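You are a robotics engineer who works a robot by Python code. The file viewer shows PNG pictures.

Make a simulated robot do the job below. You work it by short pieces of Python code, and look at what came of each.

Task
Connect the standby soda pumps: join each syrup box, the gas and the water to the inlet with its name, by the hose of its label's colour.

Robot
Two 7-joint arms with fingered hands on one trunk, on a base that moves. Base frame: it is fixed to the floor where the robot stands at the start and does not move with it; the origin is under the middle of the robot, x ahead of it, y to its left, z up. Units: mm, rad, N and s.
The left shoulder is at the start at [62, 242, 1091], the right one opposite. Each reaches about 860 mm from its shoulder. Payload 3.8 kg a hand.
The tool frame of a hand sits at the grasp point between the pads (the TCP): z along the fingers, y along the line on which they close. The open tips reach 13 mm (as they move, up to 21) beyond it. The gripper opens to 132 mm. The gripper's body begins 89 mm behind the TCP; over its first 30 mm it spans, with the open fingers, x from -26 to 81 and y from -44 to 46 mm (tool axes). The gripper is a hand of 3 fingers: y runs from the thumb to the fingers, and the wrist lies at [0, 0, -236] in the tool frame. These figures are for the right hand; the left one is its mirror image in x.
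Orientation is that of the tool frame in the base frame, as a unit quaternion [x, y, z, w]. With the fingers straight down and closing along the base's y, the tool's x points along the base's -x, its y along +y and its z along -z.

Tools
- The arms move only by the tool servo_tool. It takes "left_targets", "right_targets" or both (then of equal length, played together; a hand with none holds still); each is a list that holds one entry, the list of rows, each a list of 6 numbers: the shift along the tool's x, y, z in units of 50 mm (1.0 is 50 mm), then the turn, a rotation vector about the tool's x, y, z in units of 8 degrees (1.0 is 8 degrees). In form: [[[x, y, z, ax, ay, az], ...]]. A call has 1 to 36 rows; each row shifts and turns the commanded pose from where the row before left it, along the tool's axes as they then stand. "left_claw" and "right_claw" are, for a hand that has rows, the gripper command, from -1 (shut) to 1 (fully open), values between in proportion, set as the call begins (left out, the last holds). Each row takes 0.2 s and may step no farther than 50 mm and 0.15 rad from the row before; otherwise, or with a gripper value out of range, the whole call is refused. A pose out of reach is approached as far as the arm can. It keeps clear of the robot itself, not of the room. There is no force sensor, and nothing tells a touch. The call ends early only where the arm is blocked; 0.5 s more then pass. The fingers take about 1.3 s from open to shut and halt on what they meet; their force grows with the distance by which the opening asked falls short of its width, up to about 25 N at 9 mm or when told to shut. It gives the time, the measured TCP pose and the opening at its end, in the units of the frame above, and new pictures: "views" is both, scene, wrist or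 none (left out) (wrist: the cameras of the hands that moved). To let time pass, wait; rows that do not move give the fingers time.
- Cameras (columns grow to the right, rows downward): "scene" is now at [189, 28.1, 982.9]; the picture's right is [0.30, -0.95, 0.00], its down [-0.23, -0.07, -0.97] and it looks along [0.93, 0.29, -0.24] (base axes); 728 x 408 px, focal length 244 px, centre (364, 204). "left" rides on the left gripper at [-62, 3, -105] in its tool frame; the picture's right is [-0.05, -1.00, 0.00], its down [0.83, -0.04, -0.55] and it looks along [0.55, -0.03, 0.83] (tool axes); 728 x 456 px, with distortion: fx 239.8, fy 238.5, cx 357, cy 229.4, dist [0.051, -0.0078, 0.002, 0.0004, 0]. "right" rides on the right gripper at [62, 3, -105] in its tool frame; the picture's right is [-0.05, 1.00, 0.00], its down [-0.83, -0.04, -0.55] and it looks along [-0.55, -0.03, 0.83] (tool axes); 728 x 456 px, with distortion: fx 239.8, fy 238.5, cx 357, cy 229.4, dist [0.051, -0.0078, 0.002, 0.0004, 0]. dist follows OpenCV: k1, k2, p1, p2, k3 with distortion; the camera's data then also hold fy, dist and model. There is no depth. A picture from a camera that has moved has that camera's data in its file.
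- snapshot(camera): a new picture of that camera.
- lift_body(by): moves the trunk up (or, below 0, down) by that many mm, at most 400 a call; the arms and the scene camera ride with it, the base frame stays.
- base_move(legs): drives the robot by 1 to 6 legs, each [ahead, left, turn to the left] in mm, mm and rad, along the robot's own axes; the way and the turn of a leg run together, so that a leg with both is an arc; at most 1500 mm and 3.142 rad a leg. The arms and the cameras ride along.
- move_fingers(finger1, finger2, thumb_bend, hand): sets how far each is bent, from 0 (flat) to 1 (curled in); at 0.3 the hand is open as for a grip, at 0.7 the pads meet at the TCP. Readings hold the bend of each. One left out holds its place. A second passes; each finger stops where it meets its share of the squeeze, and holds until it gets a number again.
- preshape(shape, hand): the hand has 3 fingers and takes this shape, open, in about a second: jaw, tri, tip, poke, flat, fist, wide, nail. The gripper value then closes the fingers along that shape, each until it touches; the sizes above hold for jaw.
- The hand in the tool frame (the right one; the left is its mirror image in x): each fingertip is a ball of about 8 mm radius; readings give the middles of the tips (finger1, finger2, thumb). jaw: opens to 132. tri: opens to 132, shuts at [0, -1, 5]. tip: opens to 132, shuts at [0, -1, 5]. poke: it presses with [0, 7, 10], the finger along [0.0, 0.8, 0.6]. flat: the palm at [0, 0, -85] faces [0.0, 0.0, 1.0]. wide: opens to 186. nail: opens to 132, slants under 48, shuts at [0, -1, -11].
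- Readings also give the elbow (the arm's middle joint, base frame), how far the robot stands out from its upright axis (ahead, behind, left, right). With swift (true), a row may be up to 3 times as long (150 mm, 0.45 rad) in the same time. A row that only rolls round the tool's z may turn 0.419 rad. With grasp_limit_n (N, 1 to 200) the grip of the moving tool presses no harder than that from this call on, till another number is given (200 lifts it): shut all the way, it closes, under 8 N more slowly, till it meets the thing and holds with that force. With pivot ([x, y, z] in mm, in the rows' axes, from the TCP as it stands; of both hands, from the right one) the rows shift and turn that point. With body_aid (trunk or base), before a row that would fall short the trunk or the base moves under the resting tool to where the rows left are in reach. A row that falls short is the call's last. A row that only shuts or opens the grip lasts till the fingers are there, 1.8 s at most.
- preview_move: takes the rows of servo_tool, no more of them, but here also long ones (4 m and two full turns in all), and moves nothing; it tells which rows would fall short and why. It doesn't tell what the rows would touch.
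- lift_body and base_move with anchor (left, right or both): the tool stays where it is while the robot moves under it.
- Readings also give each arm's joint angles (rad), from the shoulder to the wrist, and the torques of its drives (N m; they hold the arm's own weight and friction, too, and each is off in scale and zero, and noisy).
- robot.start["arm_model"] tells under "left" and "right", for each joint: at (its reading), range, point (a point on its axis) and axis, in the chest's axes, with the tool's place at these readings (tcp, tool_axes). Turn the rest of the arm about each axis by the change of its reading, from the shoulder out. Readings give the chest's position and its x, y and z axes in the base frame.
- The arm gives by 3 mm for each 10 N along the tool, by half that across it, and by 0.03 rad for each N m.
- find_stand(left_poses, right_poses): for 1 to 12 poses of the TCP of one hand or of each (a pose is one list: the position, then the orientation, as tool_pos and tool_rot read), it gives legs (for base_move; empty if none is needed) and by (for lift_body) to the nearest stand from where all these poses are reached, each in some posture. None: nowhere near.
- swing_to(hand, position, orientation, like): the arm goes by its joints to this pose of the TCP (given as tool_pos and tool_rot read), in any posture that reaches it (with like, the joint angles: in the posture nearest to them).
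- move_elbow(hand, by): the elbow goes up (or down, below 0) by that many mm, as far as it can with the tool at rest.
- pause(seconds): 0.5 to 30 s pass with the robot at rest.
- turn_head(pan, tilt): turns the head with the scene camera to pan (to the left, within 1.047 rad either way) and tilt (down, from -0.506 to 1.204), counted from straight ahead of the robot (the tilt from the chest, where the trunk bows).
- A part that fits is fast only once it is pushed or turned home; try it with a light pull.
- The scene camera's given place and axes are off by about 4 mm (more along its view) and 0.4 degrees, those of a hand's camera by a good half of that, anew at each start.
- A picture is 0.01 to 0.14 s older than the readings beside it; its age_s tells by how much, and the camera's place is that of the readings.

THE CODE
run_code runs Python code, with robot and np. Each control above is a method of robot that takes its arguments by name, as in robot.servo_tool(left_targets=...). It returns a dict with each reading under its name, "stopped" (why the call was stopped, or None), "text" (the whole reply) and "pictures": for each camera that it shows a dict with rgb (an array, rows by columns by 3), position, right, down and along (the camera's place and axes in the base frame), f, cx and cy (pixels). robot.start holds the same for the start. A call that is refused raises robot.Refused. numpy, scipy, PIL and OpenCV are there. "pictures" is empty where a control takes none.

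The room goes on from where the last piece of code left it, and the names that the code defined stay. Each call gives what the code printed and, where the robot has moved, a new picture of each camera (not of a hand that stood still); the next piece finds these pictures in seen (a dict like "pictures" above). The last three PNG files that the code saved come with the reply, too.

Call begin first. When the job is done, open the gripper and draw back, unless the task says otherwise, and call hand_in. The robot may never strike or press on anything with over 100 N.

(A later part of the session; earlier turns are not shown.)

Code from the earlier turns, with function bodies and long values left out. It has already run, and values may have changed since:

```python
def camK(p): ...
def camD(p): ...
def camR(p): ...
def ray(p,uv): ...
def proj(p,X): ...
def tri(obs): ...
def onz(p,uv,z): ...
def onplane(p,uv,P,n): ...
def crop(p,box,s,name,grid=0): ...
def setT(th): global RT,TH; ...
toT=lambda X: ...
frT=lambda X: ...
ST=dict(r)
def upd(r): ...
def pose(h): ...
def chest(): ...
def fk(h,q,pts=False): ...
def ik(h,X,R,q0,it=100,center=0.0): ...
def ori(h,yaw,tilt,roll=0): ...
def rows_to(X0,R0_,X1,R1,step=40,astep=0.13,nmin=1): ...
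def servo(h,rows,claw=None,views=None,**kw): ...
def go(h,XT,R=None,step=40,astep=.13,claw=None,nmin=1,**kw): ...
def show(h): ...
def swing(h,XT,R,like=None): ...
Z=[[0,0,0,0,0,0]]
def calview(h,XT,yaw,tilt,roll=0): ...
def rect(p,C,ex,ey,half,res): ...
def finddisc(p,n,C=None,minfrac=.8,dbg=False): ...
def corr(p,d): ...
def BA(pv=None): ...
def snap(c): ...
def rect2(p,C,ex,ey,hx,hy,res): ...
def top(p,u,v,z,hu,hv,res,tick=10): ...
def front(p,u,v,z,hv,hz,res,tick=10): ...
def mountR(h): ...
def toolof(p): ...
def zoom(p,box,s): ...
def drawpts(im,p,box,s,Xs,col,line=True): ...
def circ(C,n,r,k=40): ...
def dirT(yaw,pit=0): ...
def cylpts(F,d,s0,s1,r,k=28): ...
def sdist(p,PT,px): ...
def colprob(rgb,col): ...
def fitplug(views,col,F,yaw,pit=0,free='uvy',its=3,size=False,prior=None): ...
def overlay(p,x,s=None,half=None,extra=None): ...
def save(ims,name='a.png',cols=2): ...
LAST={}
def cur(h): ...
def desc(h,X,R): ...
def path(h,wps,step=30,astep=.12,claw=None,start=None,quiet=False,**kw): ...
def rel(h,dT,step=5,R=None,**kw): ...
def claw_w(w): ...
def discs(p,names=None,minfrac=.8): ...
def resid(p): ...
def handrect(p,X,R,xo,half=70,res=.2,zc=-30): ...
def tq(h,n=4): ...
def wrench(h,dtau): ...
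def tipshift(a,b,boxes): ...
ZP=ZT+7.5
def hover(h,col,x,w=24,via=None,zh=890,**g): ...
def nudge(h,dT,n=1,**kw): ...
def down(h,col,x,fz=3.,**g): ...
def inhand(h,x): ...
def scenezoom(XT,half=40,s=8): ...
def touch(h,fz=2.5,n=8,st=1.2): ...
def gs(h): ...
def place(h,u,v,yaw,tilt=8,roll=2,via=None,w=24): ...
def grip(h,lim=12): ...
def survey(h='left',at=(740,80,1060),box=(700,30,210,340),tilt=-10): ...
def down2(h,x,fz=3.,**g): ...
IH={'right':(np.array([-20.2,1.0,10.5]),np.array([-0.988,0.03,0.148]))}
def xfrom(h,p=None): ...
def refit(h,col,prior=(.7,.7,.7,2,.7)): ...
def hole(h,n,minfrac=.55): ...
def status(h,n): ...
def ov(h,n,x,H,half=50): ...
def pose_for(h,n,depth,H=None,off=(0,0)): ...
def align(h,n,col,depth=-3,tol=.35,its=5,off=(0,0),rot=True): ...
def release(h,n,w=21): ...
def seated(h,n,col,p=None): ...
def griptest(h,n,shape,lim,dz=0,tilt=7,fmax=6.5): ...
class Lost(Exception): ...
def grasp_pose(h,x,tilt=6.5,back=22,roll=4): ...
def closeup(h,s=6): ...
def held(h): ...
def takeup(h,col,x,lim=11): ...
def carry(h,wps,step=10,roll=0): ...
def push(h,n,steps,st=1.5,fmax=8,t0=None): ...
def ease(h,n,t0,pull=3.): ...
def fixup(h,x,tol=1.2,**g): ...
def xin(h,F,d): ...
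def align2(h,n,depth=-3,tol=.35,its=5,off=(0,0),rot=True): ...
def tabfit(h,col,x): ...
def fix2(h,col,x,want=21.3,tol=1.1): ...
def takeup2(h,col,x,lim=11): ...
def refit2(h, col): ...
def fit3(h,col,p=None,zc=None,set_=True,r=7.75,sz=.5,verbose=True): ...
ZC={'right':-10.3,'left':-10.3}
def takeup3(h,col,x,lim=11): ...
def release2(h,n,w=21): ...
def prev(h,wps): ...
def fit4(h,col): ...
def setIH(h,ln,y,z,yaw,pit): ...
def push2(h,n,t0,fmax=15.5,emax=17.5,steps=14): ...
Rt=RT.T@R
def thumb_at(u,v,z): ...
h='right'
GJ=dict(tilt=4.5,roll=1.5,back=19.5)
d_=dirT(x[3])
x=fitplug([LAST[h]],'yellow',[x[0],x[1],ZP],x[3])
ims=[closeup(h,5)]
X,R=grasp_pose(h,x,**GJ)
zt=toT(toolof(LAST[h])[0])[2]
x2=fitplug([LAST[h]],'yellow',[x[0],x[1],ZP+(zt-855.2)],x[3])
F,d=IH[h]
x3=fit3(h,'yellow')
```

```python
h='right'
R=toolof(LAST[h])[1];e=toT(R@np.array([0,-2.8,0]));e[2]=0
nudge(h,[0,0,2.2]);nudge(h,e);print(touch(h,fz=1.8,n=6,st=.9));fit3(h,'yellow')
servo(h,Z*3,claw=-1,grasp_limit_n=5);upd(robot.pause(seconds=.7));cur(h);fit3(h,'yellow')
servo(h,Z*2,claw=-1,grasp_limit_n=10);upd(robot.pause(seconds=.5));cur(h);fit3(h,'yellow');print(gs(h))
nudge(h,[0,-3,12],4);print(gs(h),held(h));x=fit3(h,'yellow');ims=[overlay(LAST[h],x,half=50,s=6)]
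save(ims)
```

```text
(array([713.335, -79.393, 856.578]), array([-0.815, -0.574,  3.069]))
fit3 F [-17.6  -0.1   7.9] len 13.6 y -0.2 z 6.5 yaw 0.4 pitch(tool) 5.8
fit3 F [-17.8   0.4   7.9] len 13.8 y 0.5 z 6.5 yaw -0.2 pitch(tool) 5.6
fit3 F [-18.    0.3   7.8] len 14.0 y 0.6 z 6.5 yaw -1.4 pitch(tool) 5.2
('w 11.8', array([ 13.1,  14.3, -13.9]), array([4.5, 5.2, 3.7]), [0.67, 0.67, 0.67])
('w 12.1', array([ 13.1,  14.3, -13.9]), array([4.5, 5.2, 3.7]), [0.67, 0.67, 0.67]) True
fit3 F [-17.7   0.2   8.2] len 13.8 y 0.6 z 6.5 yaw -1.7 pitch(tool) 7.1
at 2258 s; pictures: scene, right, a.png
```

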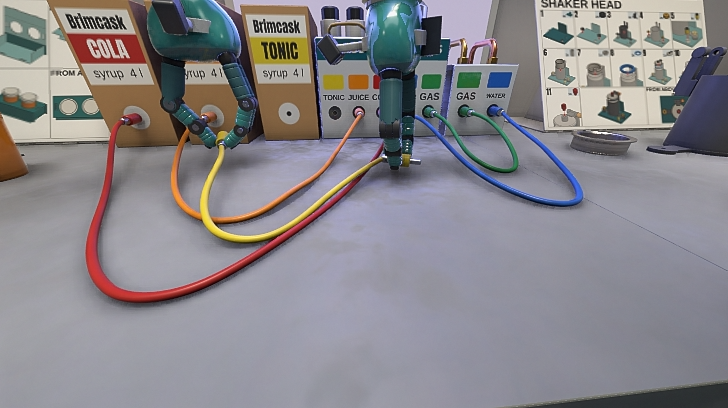

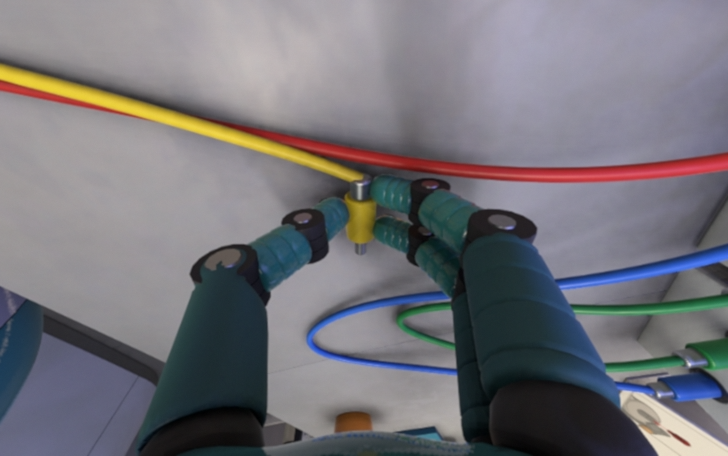

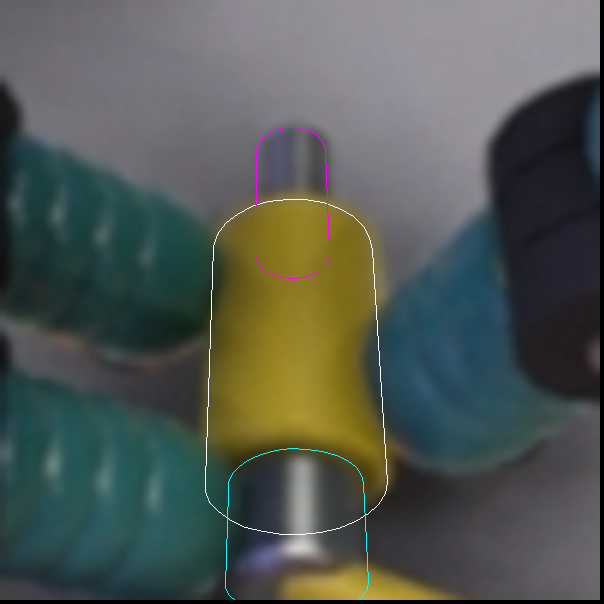

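```python
h='right';n='pT'
try:
    carry(h,[([716,-82,880],-90,5,1),([730,-72,886],-65,5.5,0)],step=4);fit3(h,'yellow')
    carry('left',[([785,160,895],8,-3,0)],step=6)
    carry(h,[([760,-50,895],-42,6,0),([795,-25,902],-20,6,0),([828,-10,902],-4,6.3,0),([849,-8,900],0.5,6.3,0)],step=4)
    x=fit3(h,'yellow');x,H,ax,lat=status(h,n);print(ST['right_joint angles'])
    save([ov(h,n,x,H)])
except Lost: print('lost')
```

```text
right T [715.1 -82.  879.3] yaw -90.4 tilt 5.2 roll 0.7 w 12.1 [ 13.1  14.3 -13.9]
right T [730.4 -72.9 886.8] yaw -65.1 tilt 5.4 roll 0.6 w 12.1 [ 13.1  14.3 -13.9]
fit3 F [-17.7  -0.    8.6] len 13.9 y 0.6 z 6.5 yaw -2.6 pitch(tool) 8.4
left T [783.4 159.6 894. ] yaw 7.8 tilt -3.0 roll -0.2 w 9.5 [ 11.7  13.6 -15.3]
right T [760.7 -47.7 894.4] yaw -41.8 tilt 6.2 roll -0.1 w 12.1 [ 13.1  14.3 -13.9]
right T [794.4 -26.  902.7] yaw -20.0 tilt 5.6 roll -0.1 w 12.1 [ 13.1  14.3 -13.9]
right T [828.1  -9.2 901.2] yaw -3.9 tilt 6.5 roll -0.1 w 12.0 [ 13.1  14.3 -13.9]
right T [850.6  -9.5 899.3] yaw 0.3 tilt 6.5 roll -0.1 w 11.9 [ 13.1  14.3 -13.9]
fit3 F [-18.   -0.4   8.5] len 14.1 y 0.2 z 6.5 yaw -2.6 pitch(tool) 7.9
pT depth -26.6  dv -1.7 dz 1.4  yaw -1.3 pitch -1.5  hole-SK [ 0.  -1.4 -0.1]
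[2.066, 0.548, -1.475, 1.087, 1.665, -1.433, -0.597]
at 2275 s; pictures: scene, right, left, a.png
```

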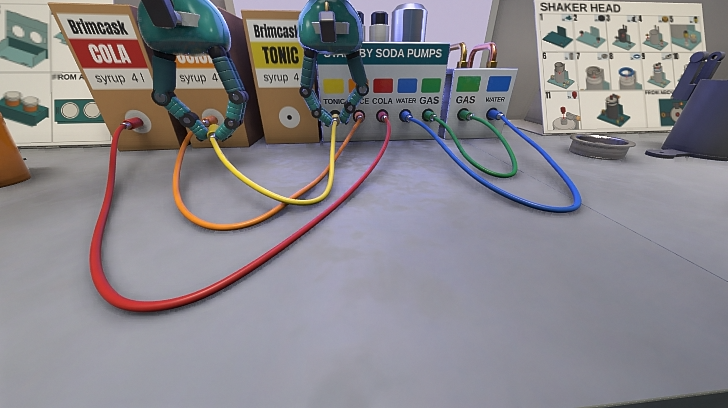

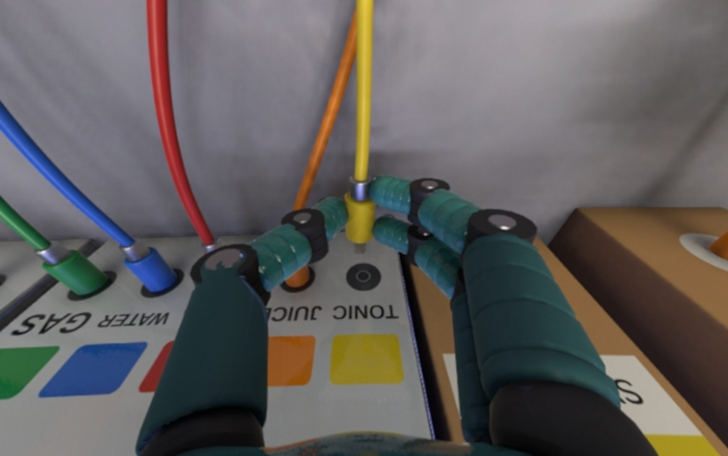

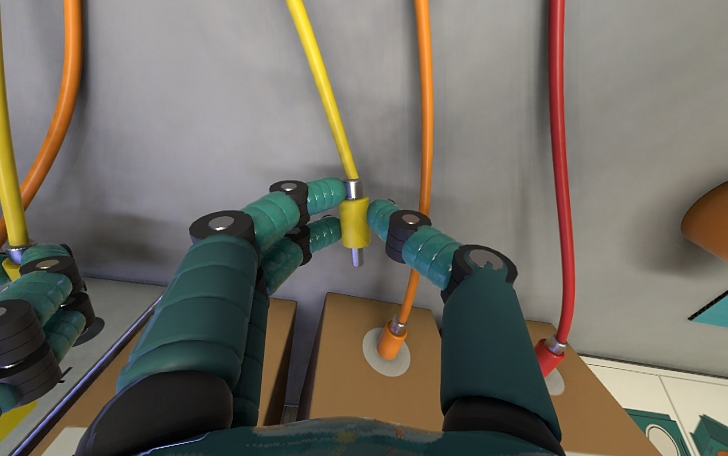

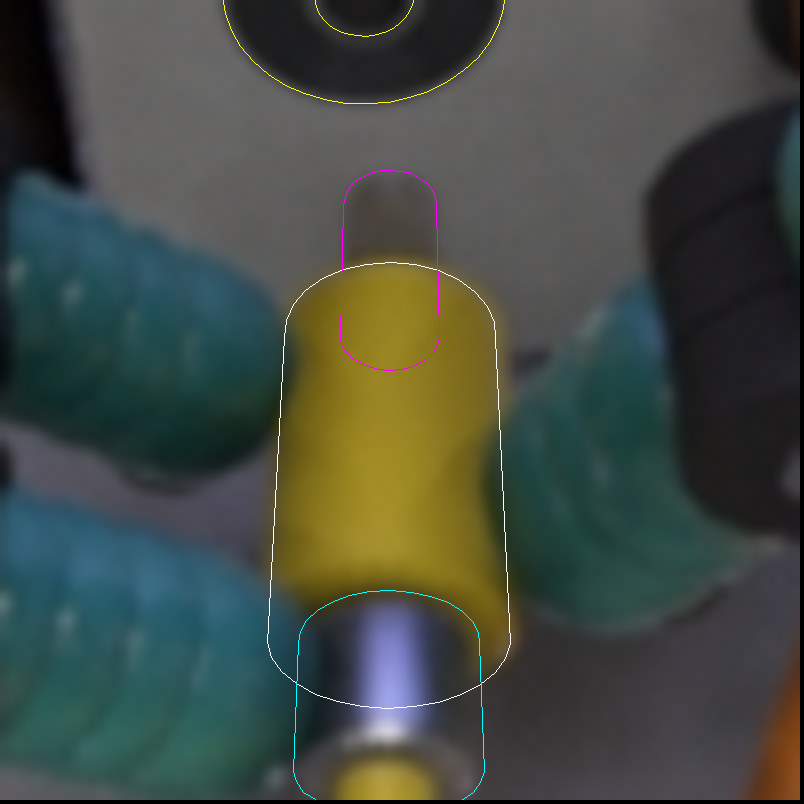

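```python
h='right';n='pT'
setIH(h,14.2,0.2,6.5,-2.3,7.4)
x,H,ax,lat=align2(h,n,depth=-4.5,tol=.5)
print(desc(h,*toolof(LAST[h])),ST['right_joint angles'])
save([ov(h,n,x,H)],'b.png')
```

```text
pT depth -26.5  dv -1.6 dz 1.7  yaw -1.0 pitch -0.9  hole-SK [ 0.  -1.4 -0.1]
pT depth -8.4  dv -0.6 dz 2.9  yaw -0.0 pitch -0.0  hole-SK [ 0.   1.  -0.7]
pT depth -4.2  dv 0.3 dz -1.4  yaw -0.1 pitch 0.0  hole-SK [-0.  -0.4  1.7]
pT depth -5.5  dv 0.4 dz 0.6  yaw -0.0 pitch -0.1  hole-SK [-0.   0.9 -0.2]
pT depth -5.0  dv -0.8 dz 0.1  yaw -0.0 pitch 0.0  hole-SK [-0.  -0.3  0.1]
pT depth -3.9  dv 0.9 dz -1.1  yaw -0.2 pitch -0.1  hole-SK [-0.  -0.1  1.2]
pT depth -5.2  dv -0.2 dz 1.0  yaw -0.1 pitch -0.0  hole-SK [-0.  -0.5 -0.9]
right T [871.7  -8.1 897.3] yaw 1.3 tilt 7.4 roll -0.2 w 12.3 [2.061, 0.494, -1.468, 0.955, 1.651, -1.428, -0.693]
at 2282 s; pictures: scene, right, b.png
```

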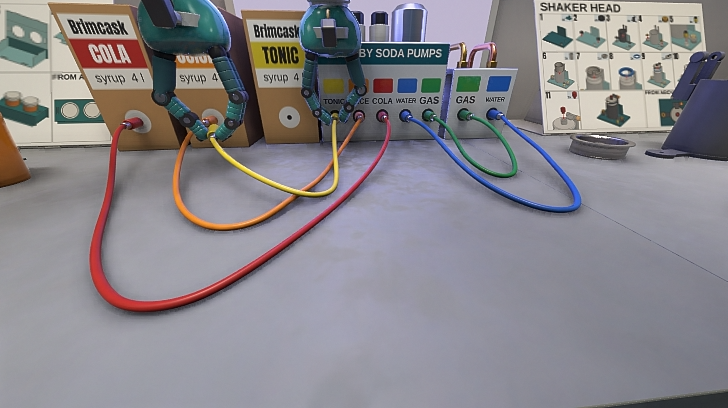

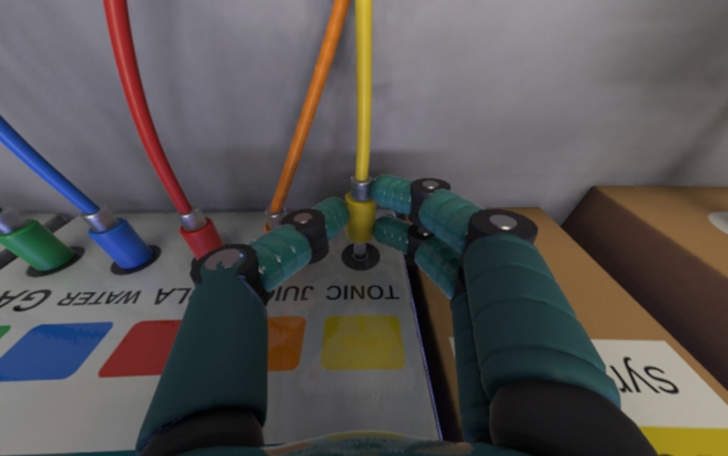

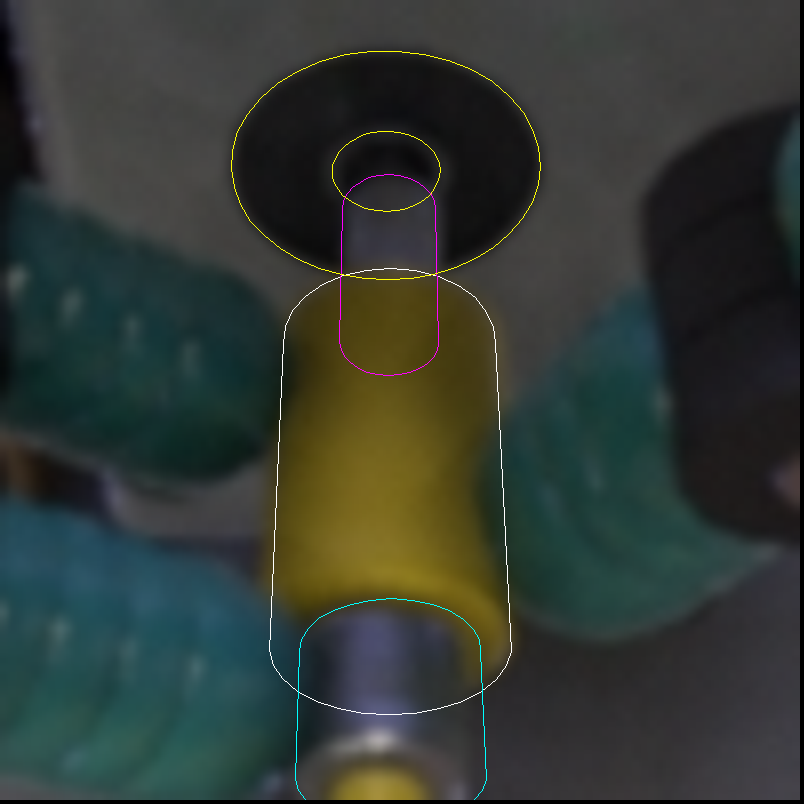

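```python
h='right';n='pT'
nudge(h,[1.8,0.1,-.6]);x,H,ax,lat=status(h,n)
ims,t0=push(h,n,10,st=1.2,fmax=3.5)
save(ims,cols=5)
```

```text
pT depth -1.9  dv -0.2 dz -1.5  yaw -0.0 pitch -0.0  hole-SK [ 0.  -0.9  0.7]
  e [-3.4 -0.8 -0.8] F [ 0.1  0.1 -0.3] [ 13.1  13.4 -13.9]
  e [-1.3 -0.  -0.2] F [0.4 0.2 0.1] [ 13.1  13.4 -13.9]
  e [ 0.1 -0.8 -0.3] F [-0.3  0.7 -0.2] [ 13.1  13.4 -13.9]
  e [1.1 0.5 0.5] F [ 0.4  1.6 -0.3] [ 13.1  13.6 -13.9]
  e [2.2 0.8 0.1] F [-1.3  1.3  0.1] [ 13.1  13.4 -12. ]
  e [2.7 1.  0.3] F [-2.3  0.7 -0. ] [ 13.1  13.4 -12. ]
  e [2.7 1.  0.3] F [-2.8  0.5  0.2] [ 13.1  13.4 -12. ]
  e [ 3.7  0.6 -0.7] F [-4.4  0.5  0.3] [ 13.1  13.4 -12. ]
at 2300 s; pictures: scene, right, a.png
```

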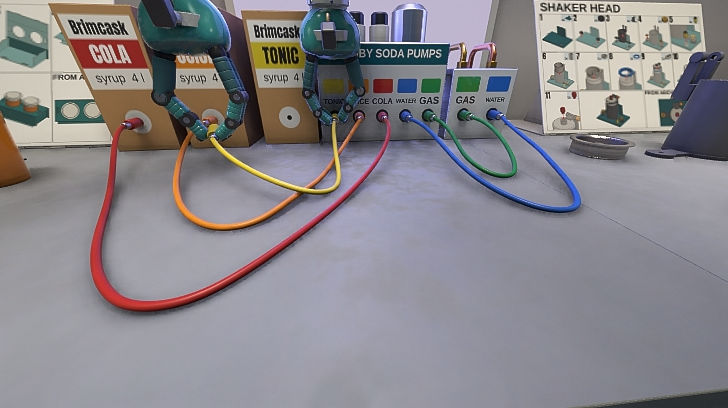

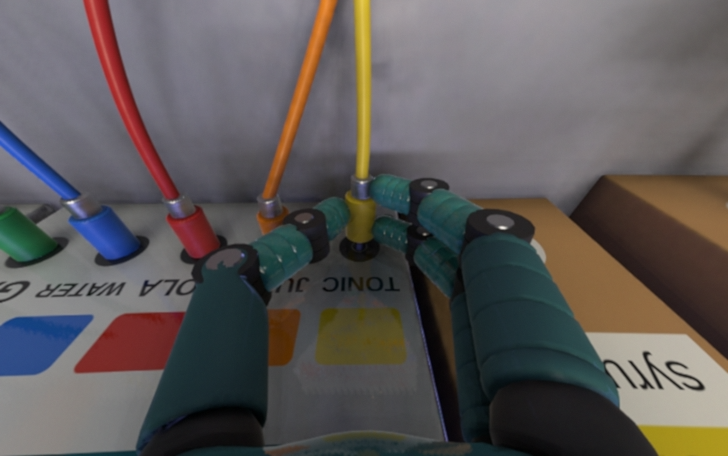

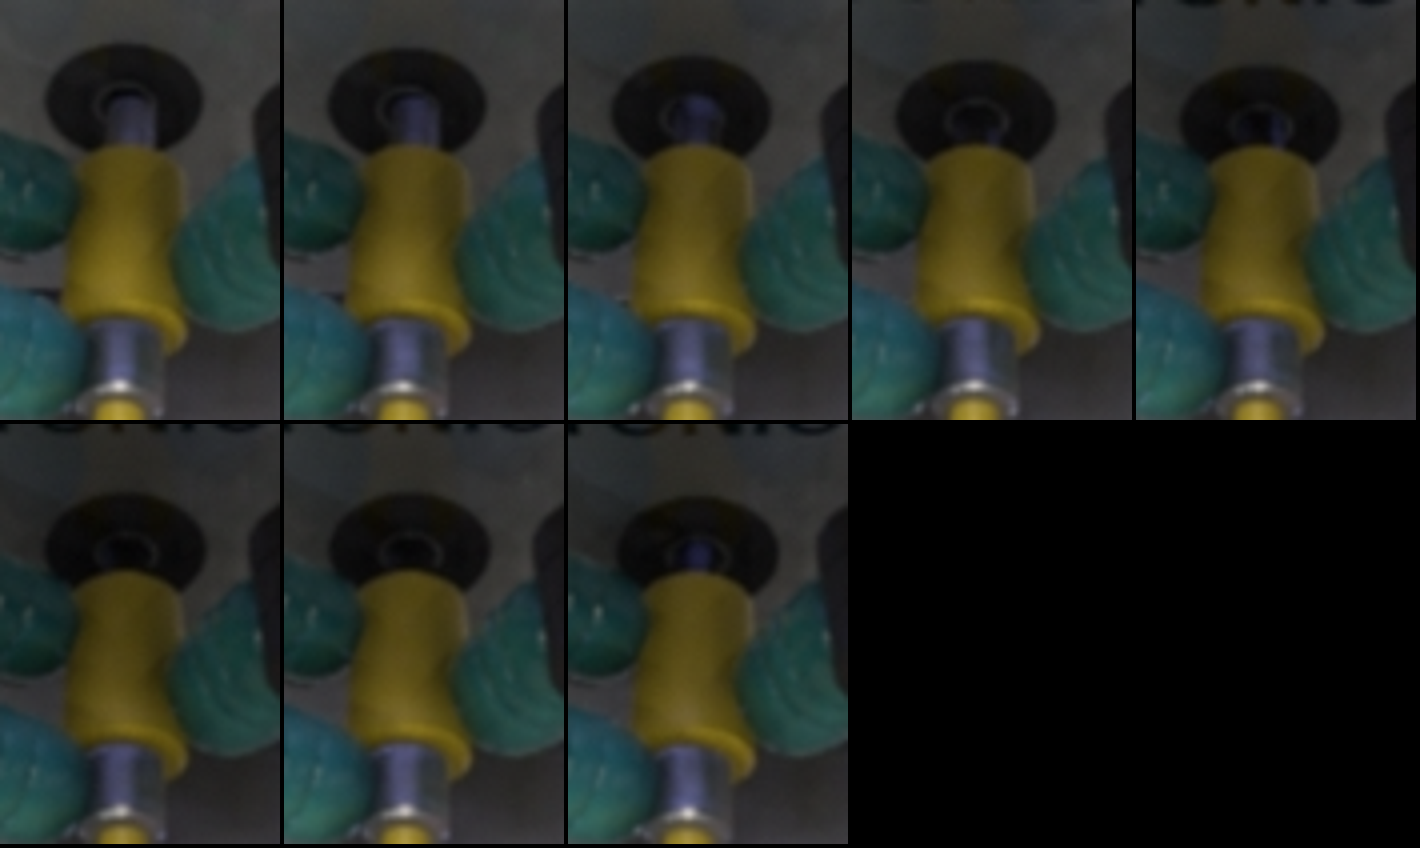

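```python
h='right';n='pT'
nudge(h,[1.4,0,0]);nudge(h,[1.3,0,0])
servo(h,Z*2,claw=-1,grasp_limit_n=15);upd(robot.pause(seconds=.5));cur(h);print(gs(h),held(h))
ims=push2(h,n,t0,emax=18)
save(ims,cols=6)
```

```text
('w 10.4', array([ 11.8,  11.8, -13.4]), array([4.3, 5.2, 4.5]), [0.68, 0.68, 0.67]) True
  e [ 6.9  1.4 -0.3] F [-6.9  0.2  1.2] [ 11.8  11.8 -13.4]
  e [ 8.7  1.3 -0.2] F [-8.9  1.1  1.5] [ 11.8  11.8 -13.4]
  e [10.   1.  -0.9] F [-11.2   0.6   1.9] [ 11.8  11.8 -13.4]
  e [ 9.1  1.2 -1.4] F [-12.9   0.5   2. ] [ 11.8  11.8 -13.4]
  e [ 8.8  0.3 -0.4] F [-15.    0.1   2.1] [ 11.8  11.8 -13.4]
  e [ 9.1  0.3 -0.3] F [-15.8   0.2   1.7] [ 11.8  11.8 -13.4]
at 2315 s; pictures: scene, right, a.png
```

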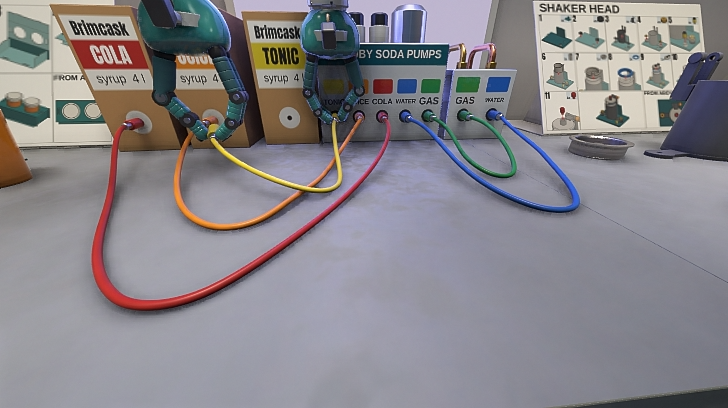

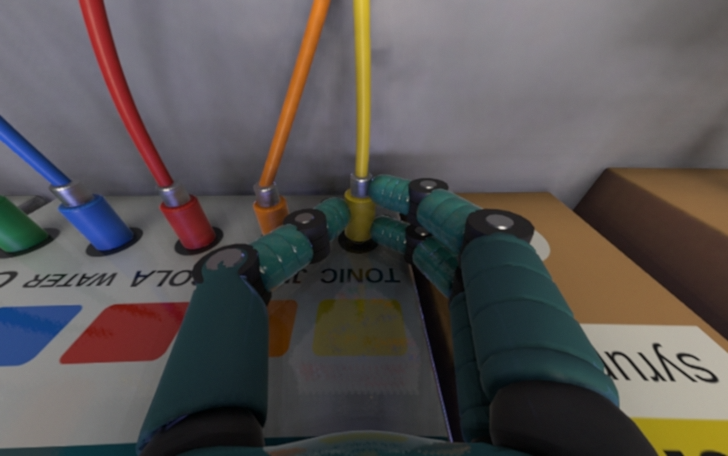

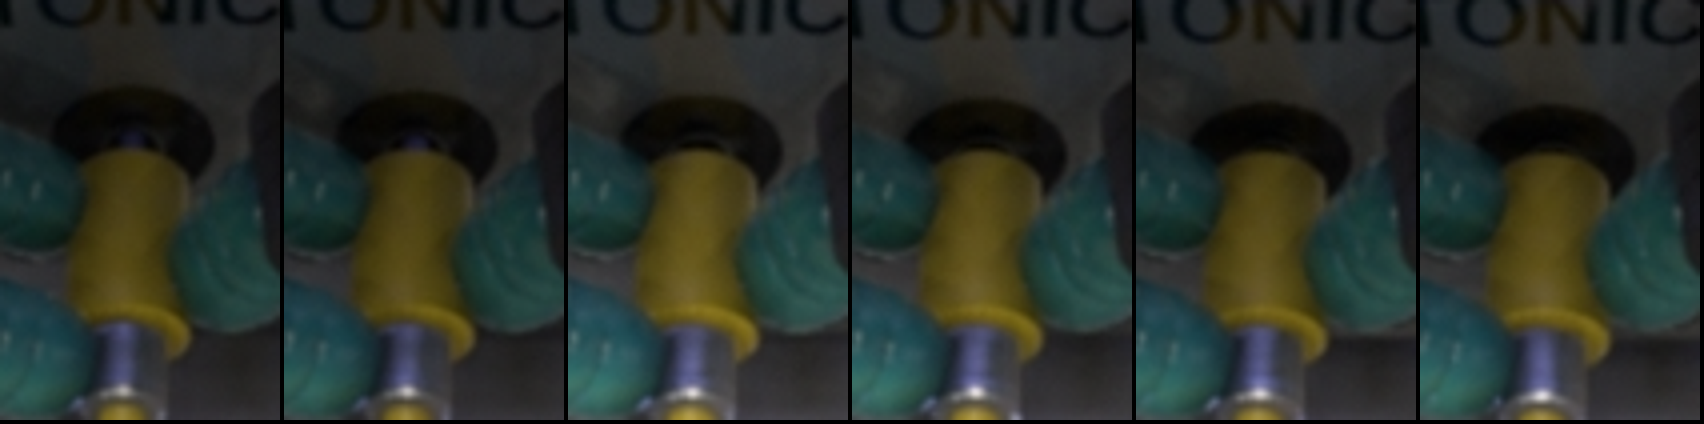

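```python
h='right';n='pT'
nudge(h,[0,0,.8]);print(wrench(h,tq(h,3)-t0).round(1),desc(h,*toolof(LAST[h])))
ims=push2(h,n,t0,emax=18,fmax=19,steps=8)
save(ims,cols=6)
```

```text
[-12.    0.1   1.2] right T [890.3  -7.3 898.4] yaw 1.5 tilt 6.9 roll -0.3 w 10.5
  e [14.5  0.4  0.3] F [-11.7   1.    1. ] [ 11.8  11.8 -12.6]
  e [14.   2.3  1.6] F [-15.6   0.6   1.8] [ 11.8  11.8 -12.6]
  e [15.3  0.9 -0.1] F [-19.3  -0.4   1.8] [ 11.8  12.1 -12.6]
at 2323 s; pictures: scene, right, a.png
```

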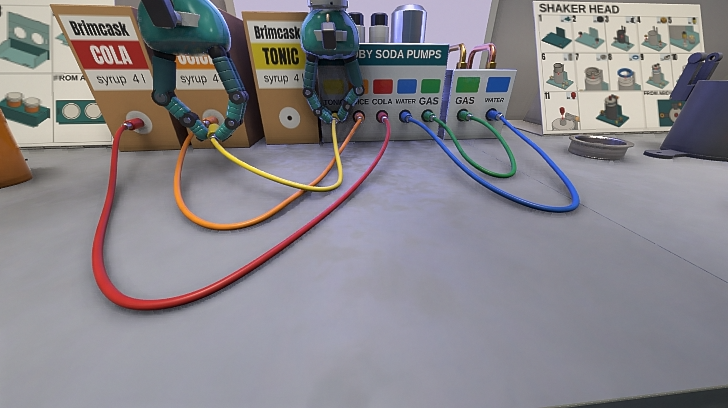

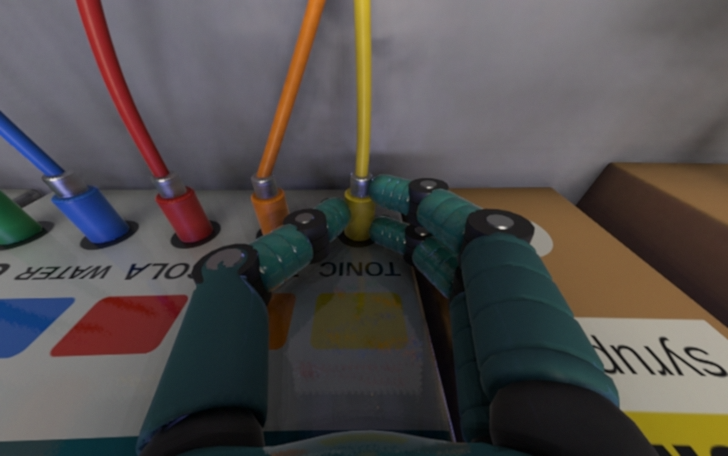

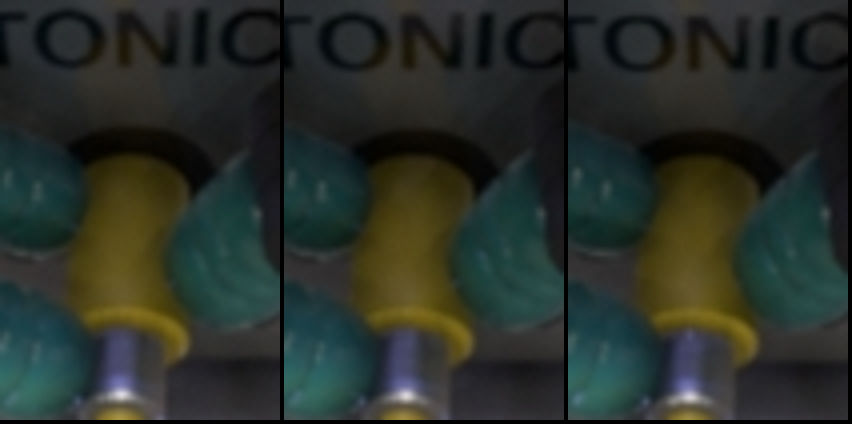

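```python
h='right';n='pT'
ease(h,n,t0);release2(h,n,w=20)
im=seated(h,n,'yellow')
save([im,np.array(zoom(LAST[h],(300,170,420,290),6))[::-1,::-1]],'b.png')
path(h,[([800,-60,980],ori(h,0,5)),([680,-300,1090],ori(h,0,5))],quiet=True)
print(held('left'))
```

```text
e [15.3  0.8  0.1] F [-19.3  -0.4   2. ]
  e [14.1  0.2  0.6] F [-15.1   0.3   2. ]
  e [13.5 -0.1  2. ] F [-8.2  0.   1.4]
  e [14.8  0.9 -0.7] F [-2.3  0.5  1.3]
  e [14.6  0.8 -0.7] F [1.  0.6 2.3]
  e [14.4  0.7 -0.9] F [3.2 0.7 2.5]
('w 17.6', array([ 15.8,  16.1, -17. ]), array([5.1, 5.1, 4.8]), [0.65, 0.65, 0.65])
pT disc True front face - socket [2.1 0.2 0. ]
False
at 2348 s; pictures: scene, right, left, b.png
```

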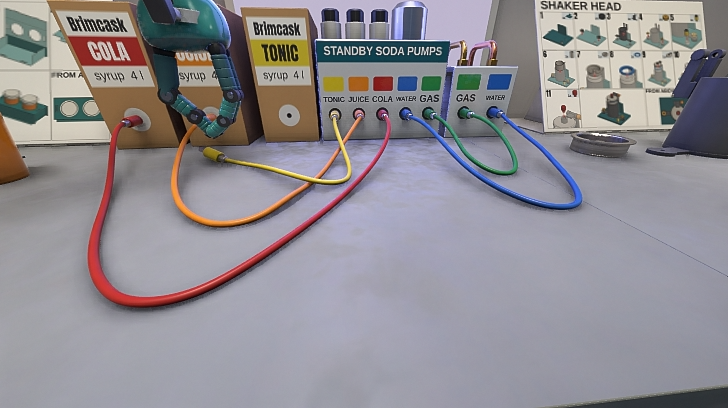

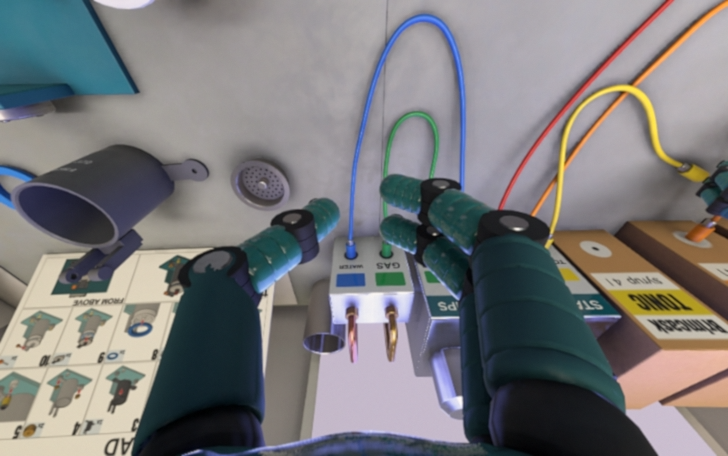

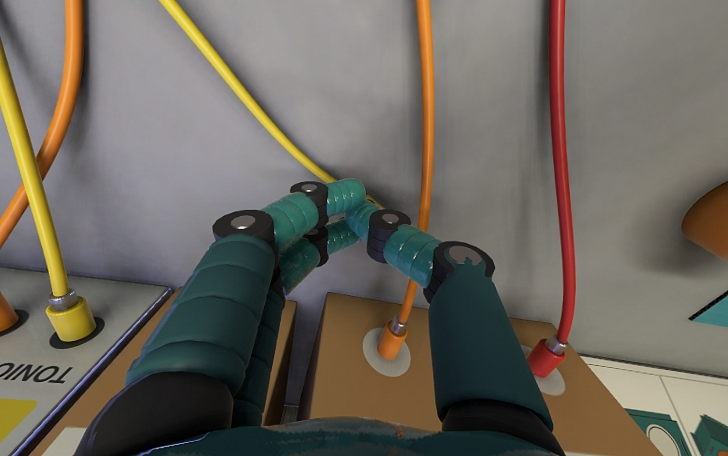

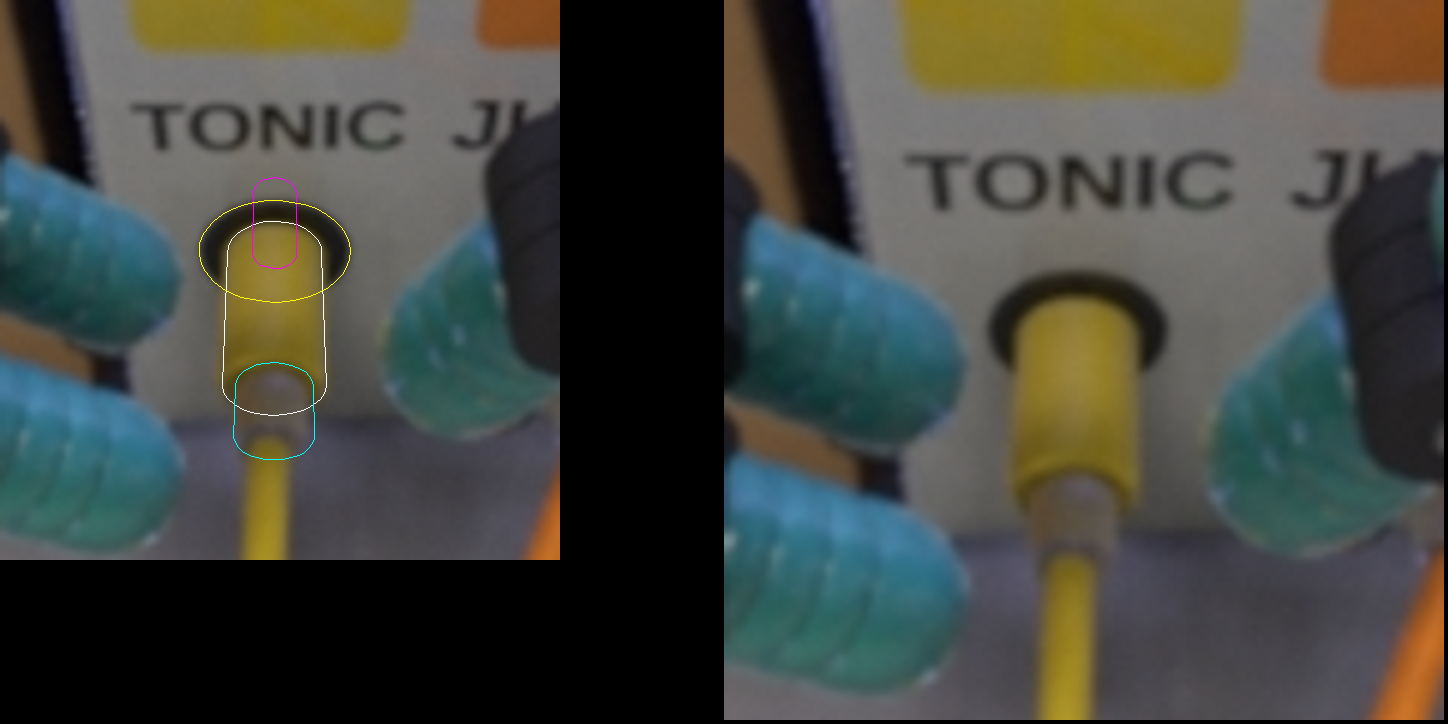

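```python
h='left'
rel(h,[0,0,30],step=8,quiet=True)
path(h,[([775,140,950],ori(h,15,0))],claw=1,quiet=True)
p=LAST[h]
save([top(p,790,130,ZP,110,130,.22,10)])
```

```text
at 2351 s; pictures: scene, left, a.png
```

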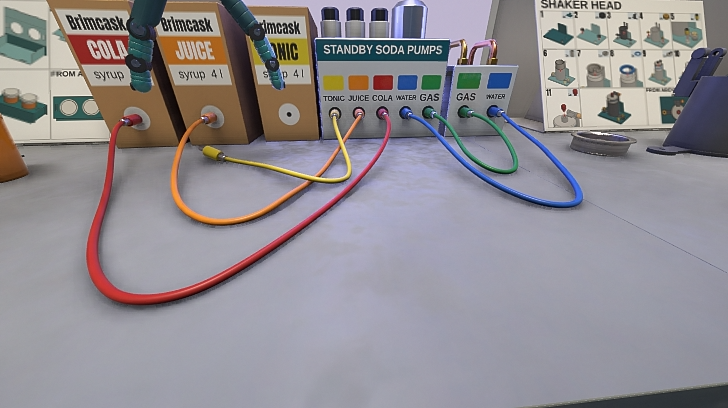

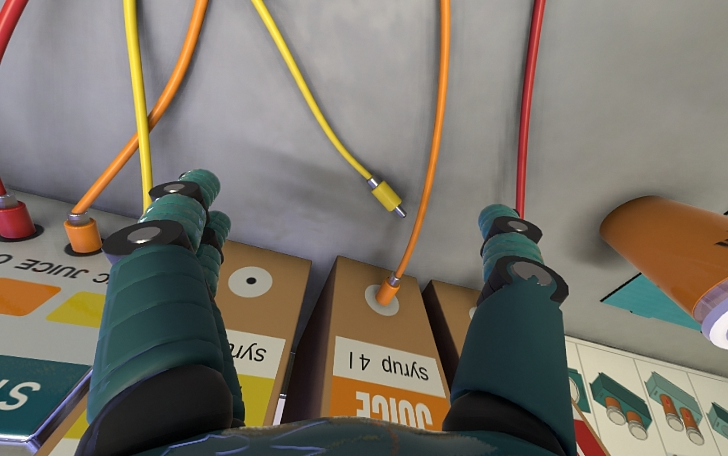

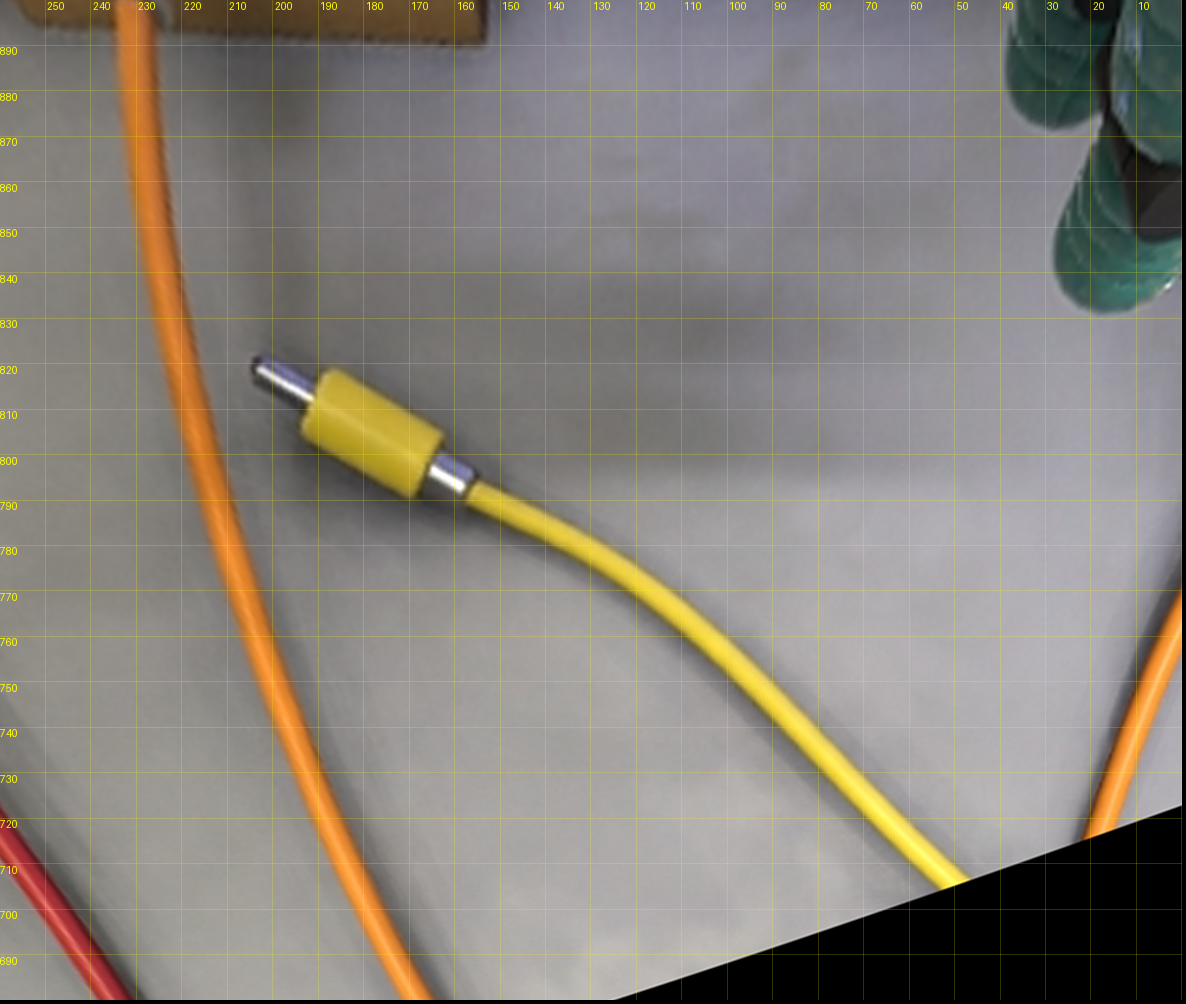

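```python
h='left';G2=dict(tilt=2,roll=0,back=18)
x=fitplug([LAST[h]],'yellow',[811,189,ZP],60);print(x[:5])
x=hover(h,'yellow',x,w=23,zh=885,**G2)
ims=[overlay(LAST[h],x)]
x=down(h,'yellow',x,fz=1.8,**G2)
setIH(h,14,0,5,0,-5);ZC[h]=4.6;x3=fit3(h,'yellow');print(x3.round(1))
ims+=[overlay(LAST[h],x3,half=50,s=6)]
save(ims)
```

```text
[810.317 188.904 848.9    60.178   0.   ]
left T [800.5 175.9 885. ] yaw 60.0 tilt 1.8 roll -0.0 w 23.0 err [-0.8  2.7  0. ] q [2.011, 1.023, -1.546, 1.518, 1.737, -1.417, 0.389]
plug [807.7 191.9 848.9  62.2   0. ]
plug [806.7 193.6 848.9  63.4   0. ]
  z 857.8 [ 0.1 -0.2 -0.2]
  z 855.6 [ 0.2 -0.2  0.3]
  z 855.9 [0.7 0.3 2.5]
left T [801.  174.  855.9] yaw 62.1 tilt 2.0 roll 0.0 w 23.6 target [798.2 177.6 854.8]
fit3 F [17.2 -0.6  1.1] len 13.7 y -0.4 z 4.6 yaw -0.4 pitch(tool) -14.9
[808.6 189.6 855.4  62.6  16.9]
at 2367 s; pictures: scene, left, a.png
```

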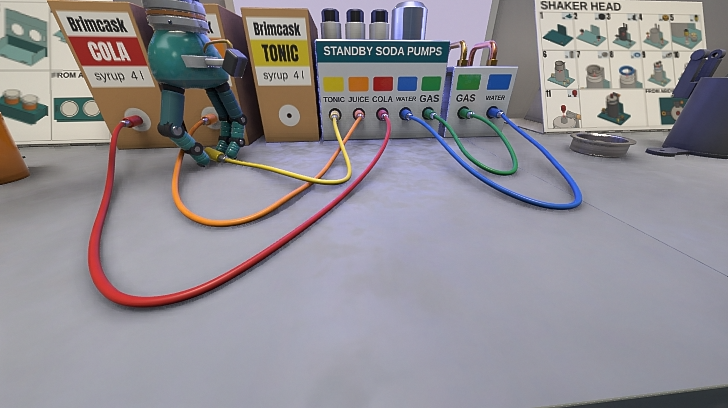

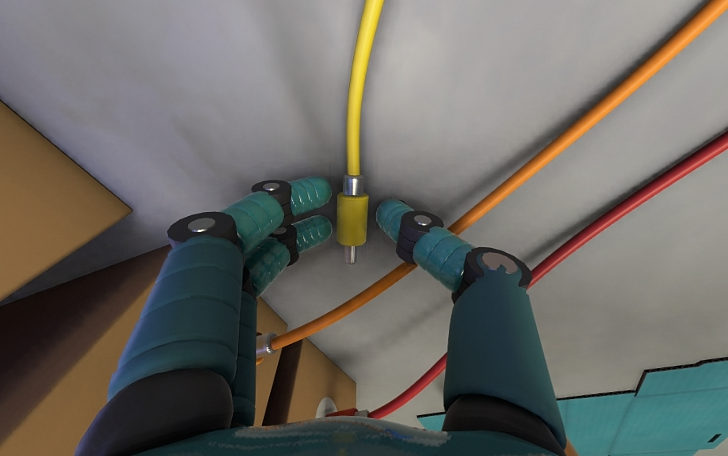

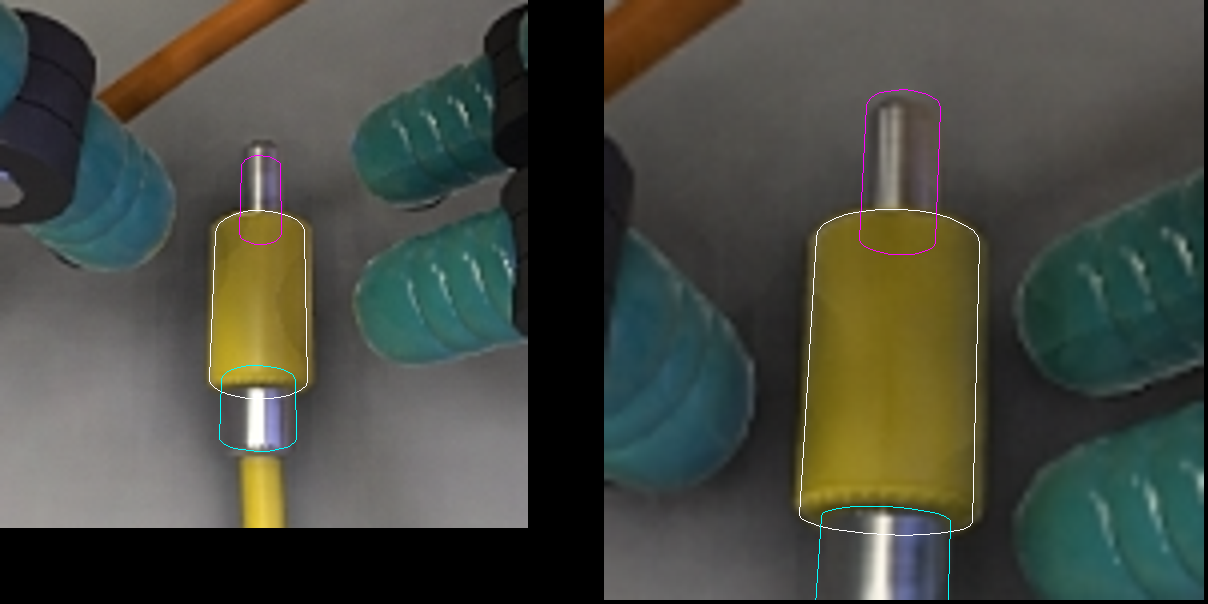

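```python
h='left'
nudge(h,[0,0,.6]);print(grip(h,10));fit3(h,'yellow');ims=[]
try:
    for w in [([775,150,878],45,-3,0),([740,128,880],28,-5,0),([705,112,876],15,-5,0),([682,106,868],10,-4,0)]:
        carry(h,[w],step=6);ims.append(snap('scene')['rgb'])
    save(ims,'b.png')
except Lost: print('lost')
```

```text
grip ('w 9.7', array([ 11.9,  11.8, -15.2]), array([5. , 5.5, 4. ]), [0.67, 0.68, 0.66]) -> ('w 9.3', array([ 13.2,  11.8, -15.2]), array([6.7, 5.5, 4. ]), [0.67, 0.68, 0.67])
True
fit3 F [17.2 -2.7  1.8] len 13.5 y -1.8 z 4.6 yaw -4.0 pitch(tool) -11.9
left T [773.3 148.9 879.6] yaw 44.9 tilt -3.0 roll 0.3 w 9.3 [ 13.2  11.8 -15.2]
left T [741.  128.5 877.6] yaw 28.1 tilt -5.2 roll -0.4 w 9.2 [ 13.2  11.8 -15.2]
left T [703.5 110.7 875.2] yaw 14.9 tilt -4.7 roll 0.1 w 9.3 [ 13.2  11.8 -15.2]
left T [683.3 107.  869.5] yaw 9.9 tilt -4.1 roll 0.0 w 9.3 [ 13.2  11.8 -15.2]
at 2382 s; pictures: scene, left, b.png
```

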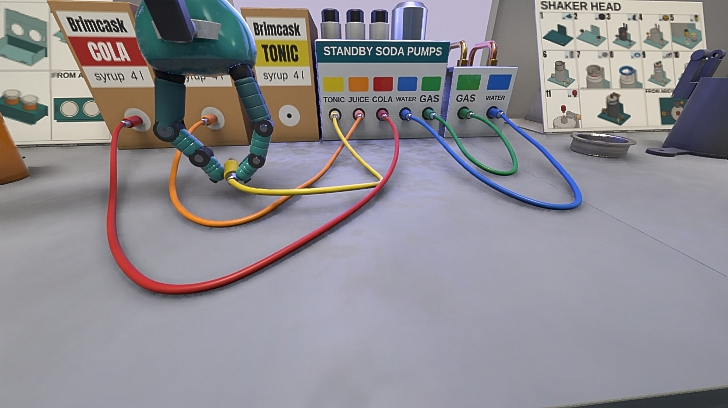

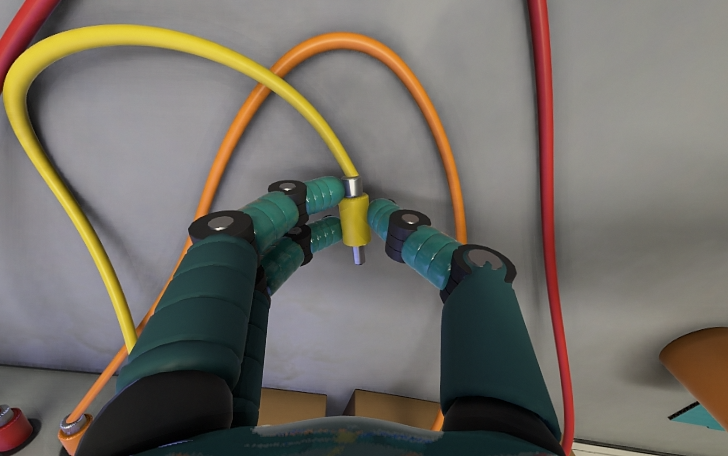

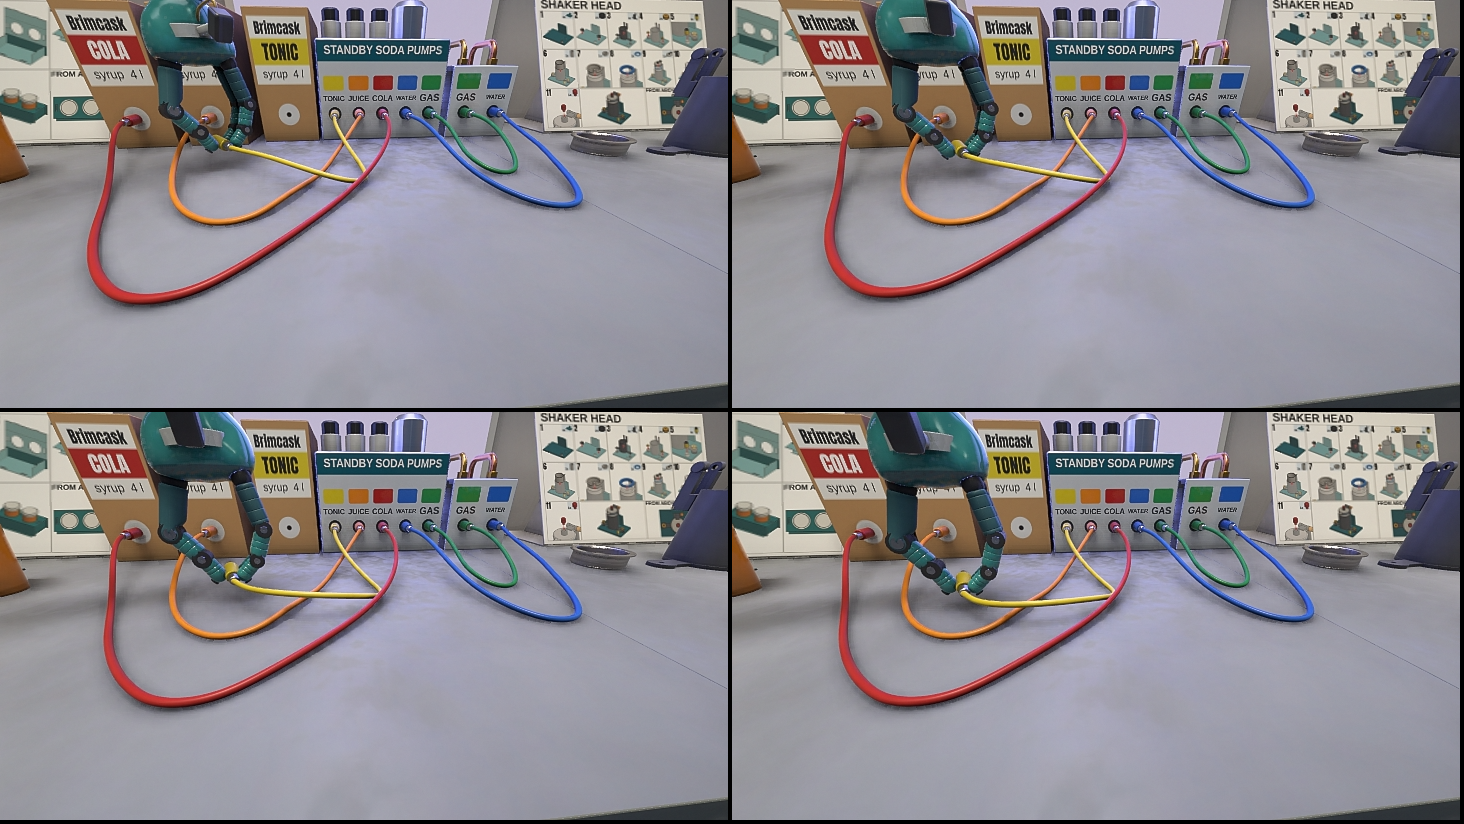

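```python
h='left'
try:
    carry(h,[([700,104,863],32,-3,0)],step=5)
    path(h,[([700,104,857.5],ori(h,32,-2,0),2)]);print(touch(h,fz=1.3,n=5,st=.9))
    servo(h,Z*3,claw=claw_w(22));upd(robot.pause(seconds=1.));cur(h);a=closeup(h,5)
    nudge(h,[0,0,30],5);upd(robot.pause(seconds=1.));cur(h)
    x=fitplug([LAST[h]],'yellow',[716,114,ZP],35);print(x[:5])
    save([a,overlay(LAST[h],x),top(LAST[h],700,105,ZP,75,90,.25,10)],cols=3)
except Lost: print('lost')
```

```text
left T [699.2 105.1 862.3] yaw 31.8 tilt -2.9 roll -0.1 w 9.3 [ 13.2  11.8 -15.2]
left T [699.8 102.9 857.5] yaw 32.3 tilt -2.4 roll 0.2 w 9.3 err [-0.2 -1.1 -0. ] q [1.979, 1.004, -1.515, 1.869, 1.712, -1.347, 0.267]
(array([699.497, 103.398, 854.025]), array([0.06 , 0.111, 2.627]))
[705.44  138.131 848.9    87.583   0.   ]
at 2404 s; pictures: scene, left, a.png
```

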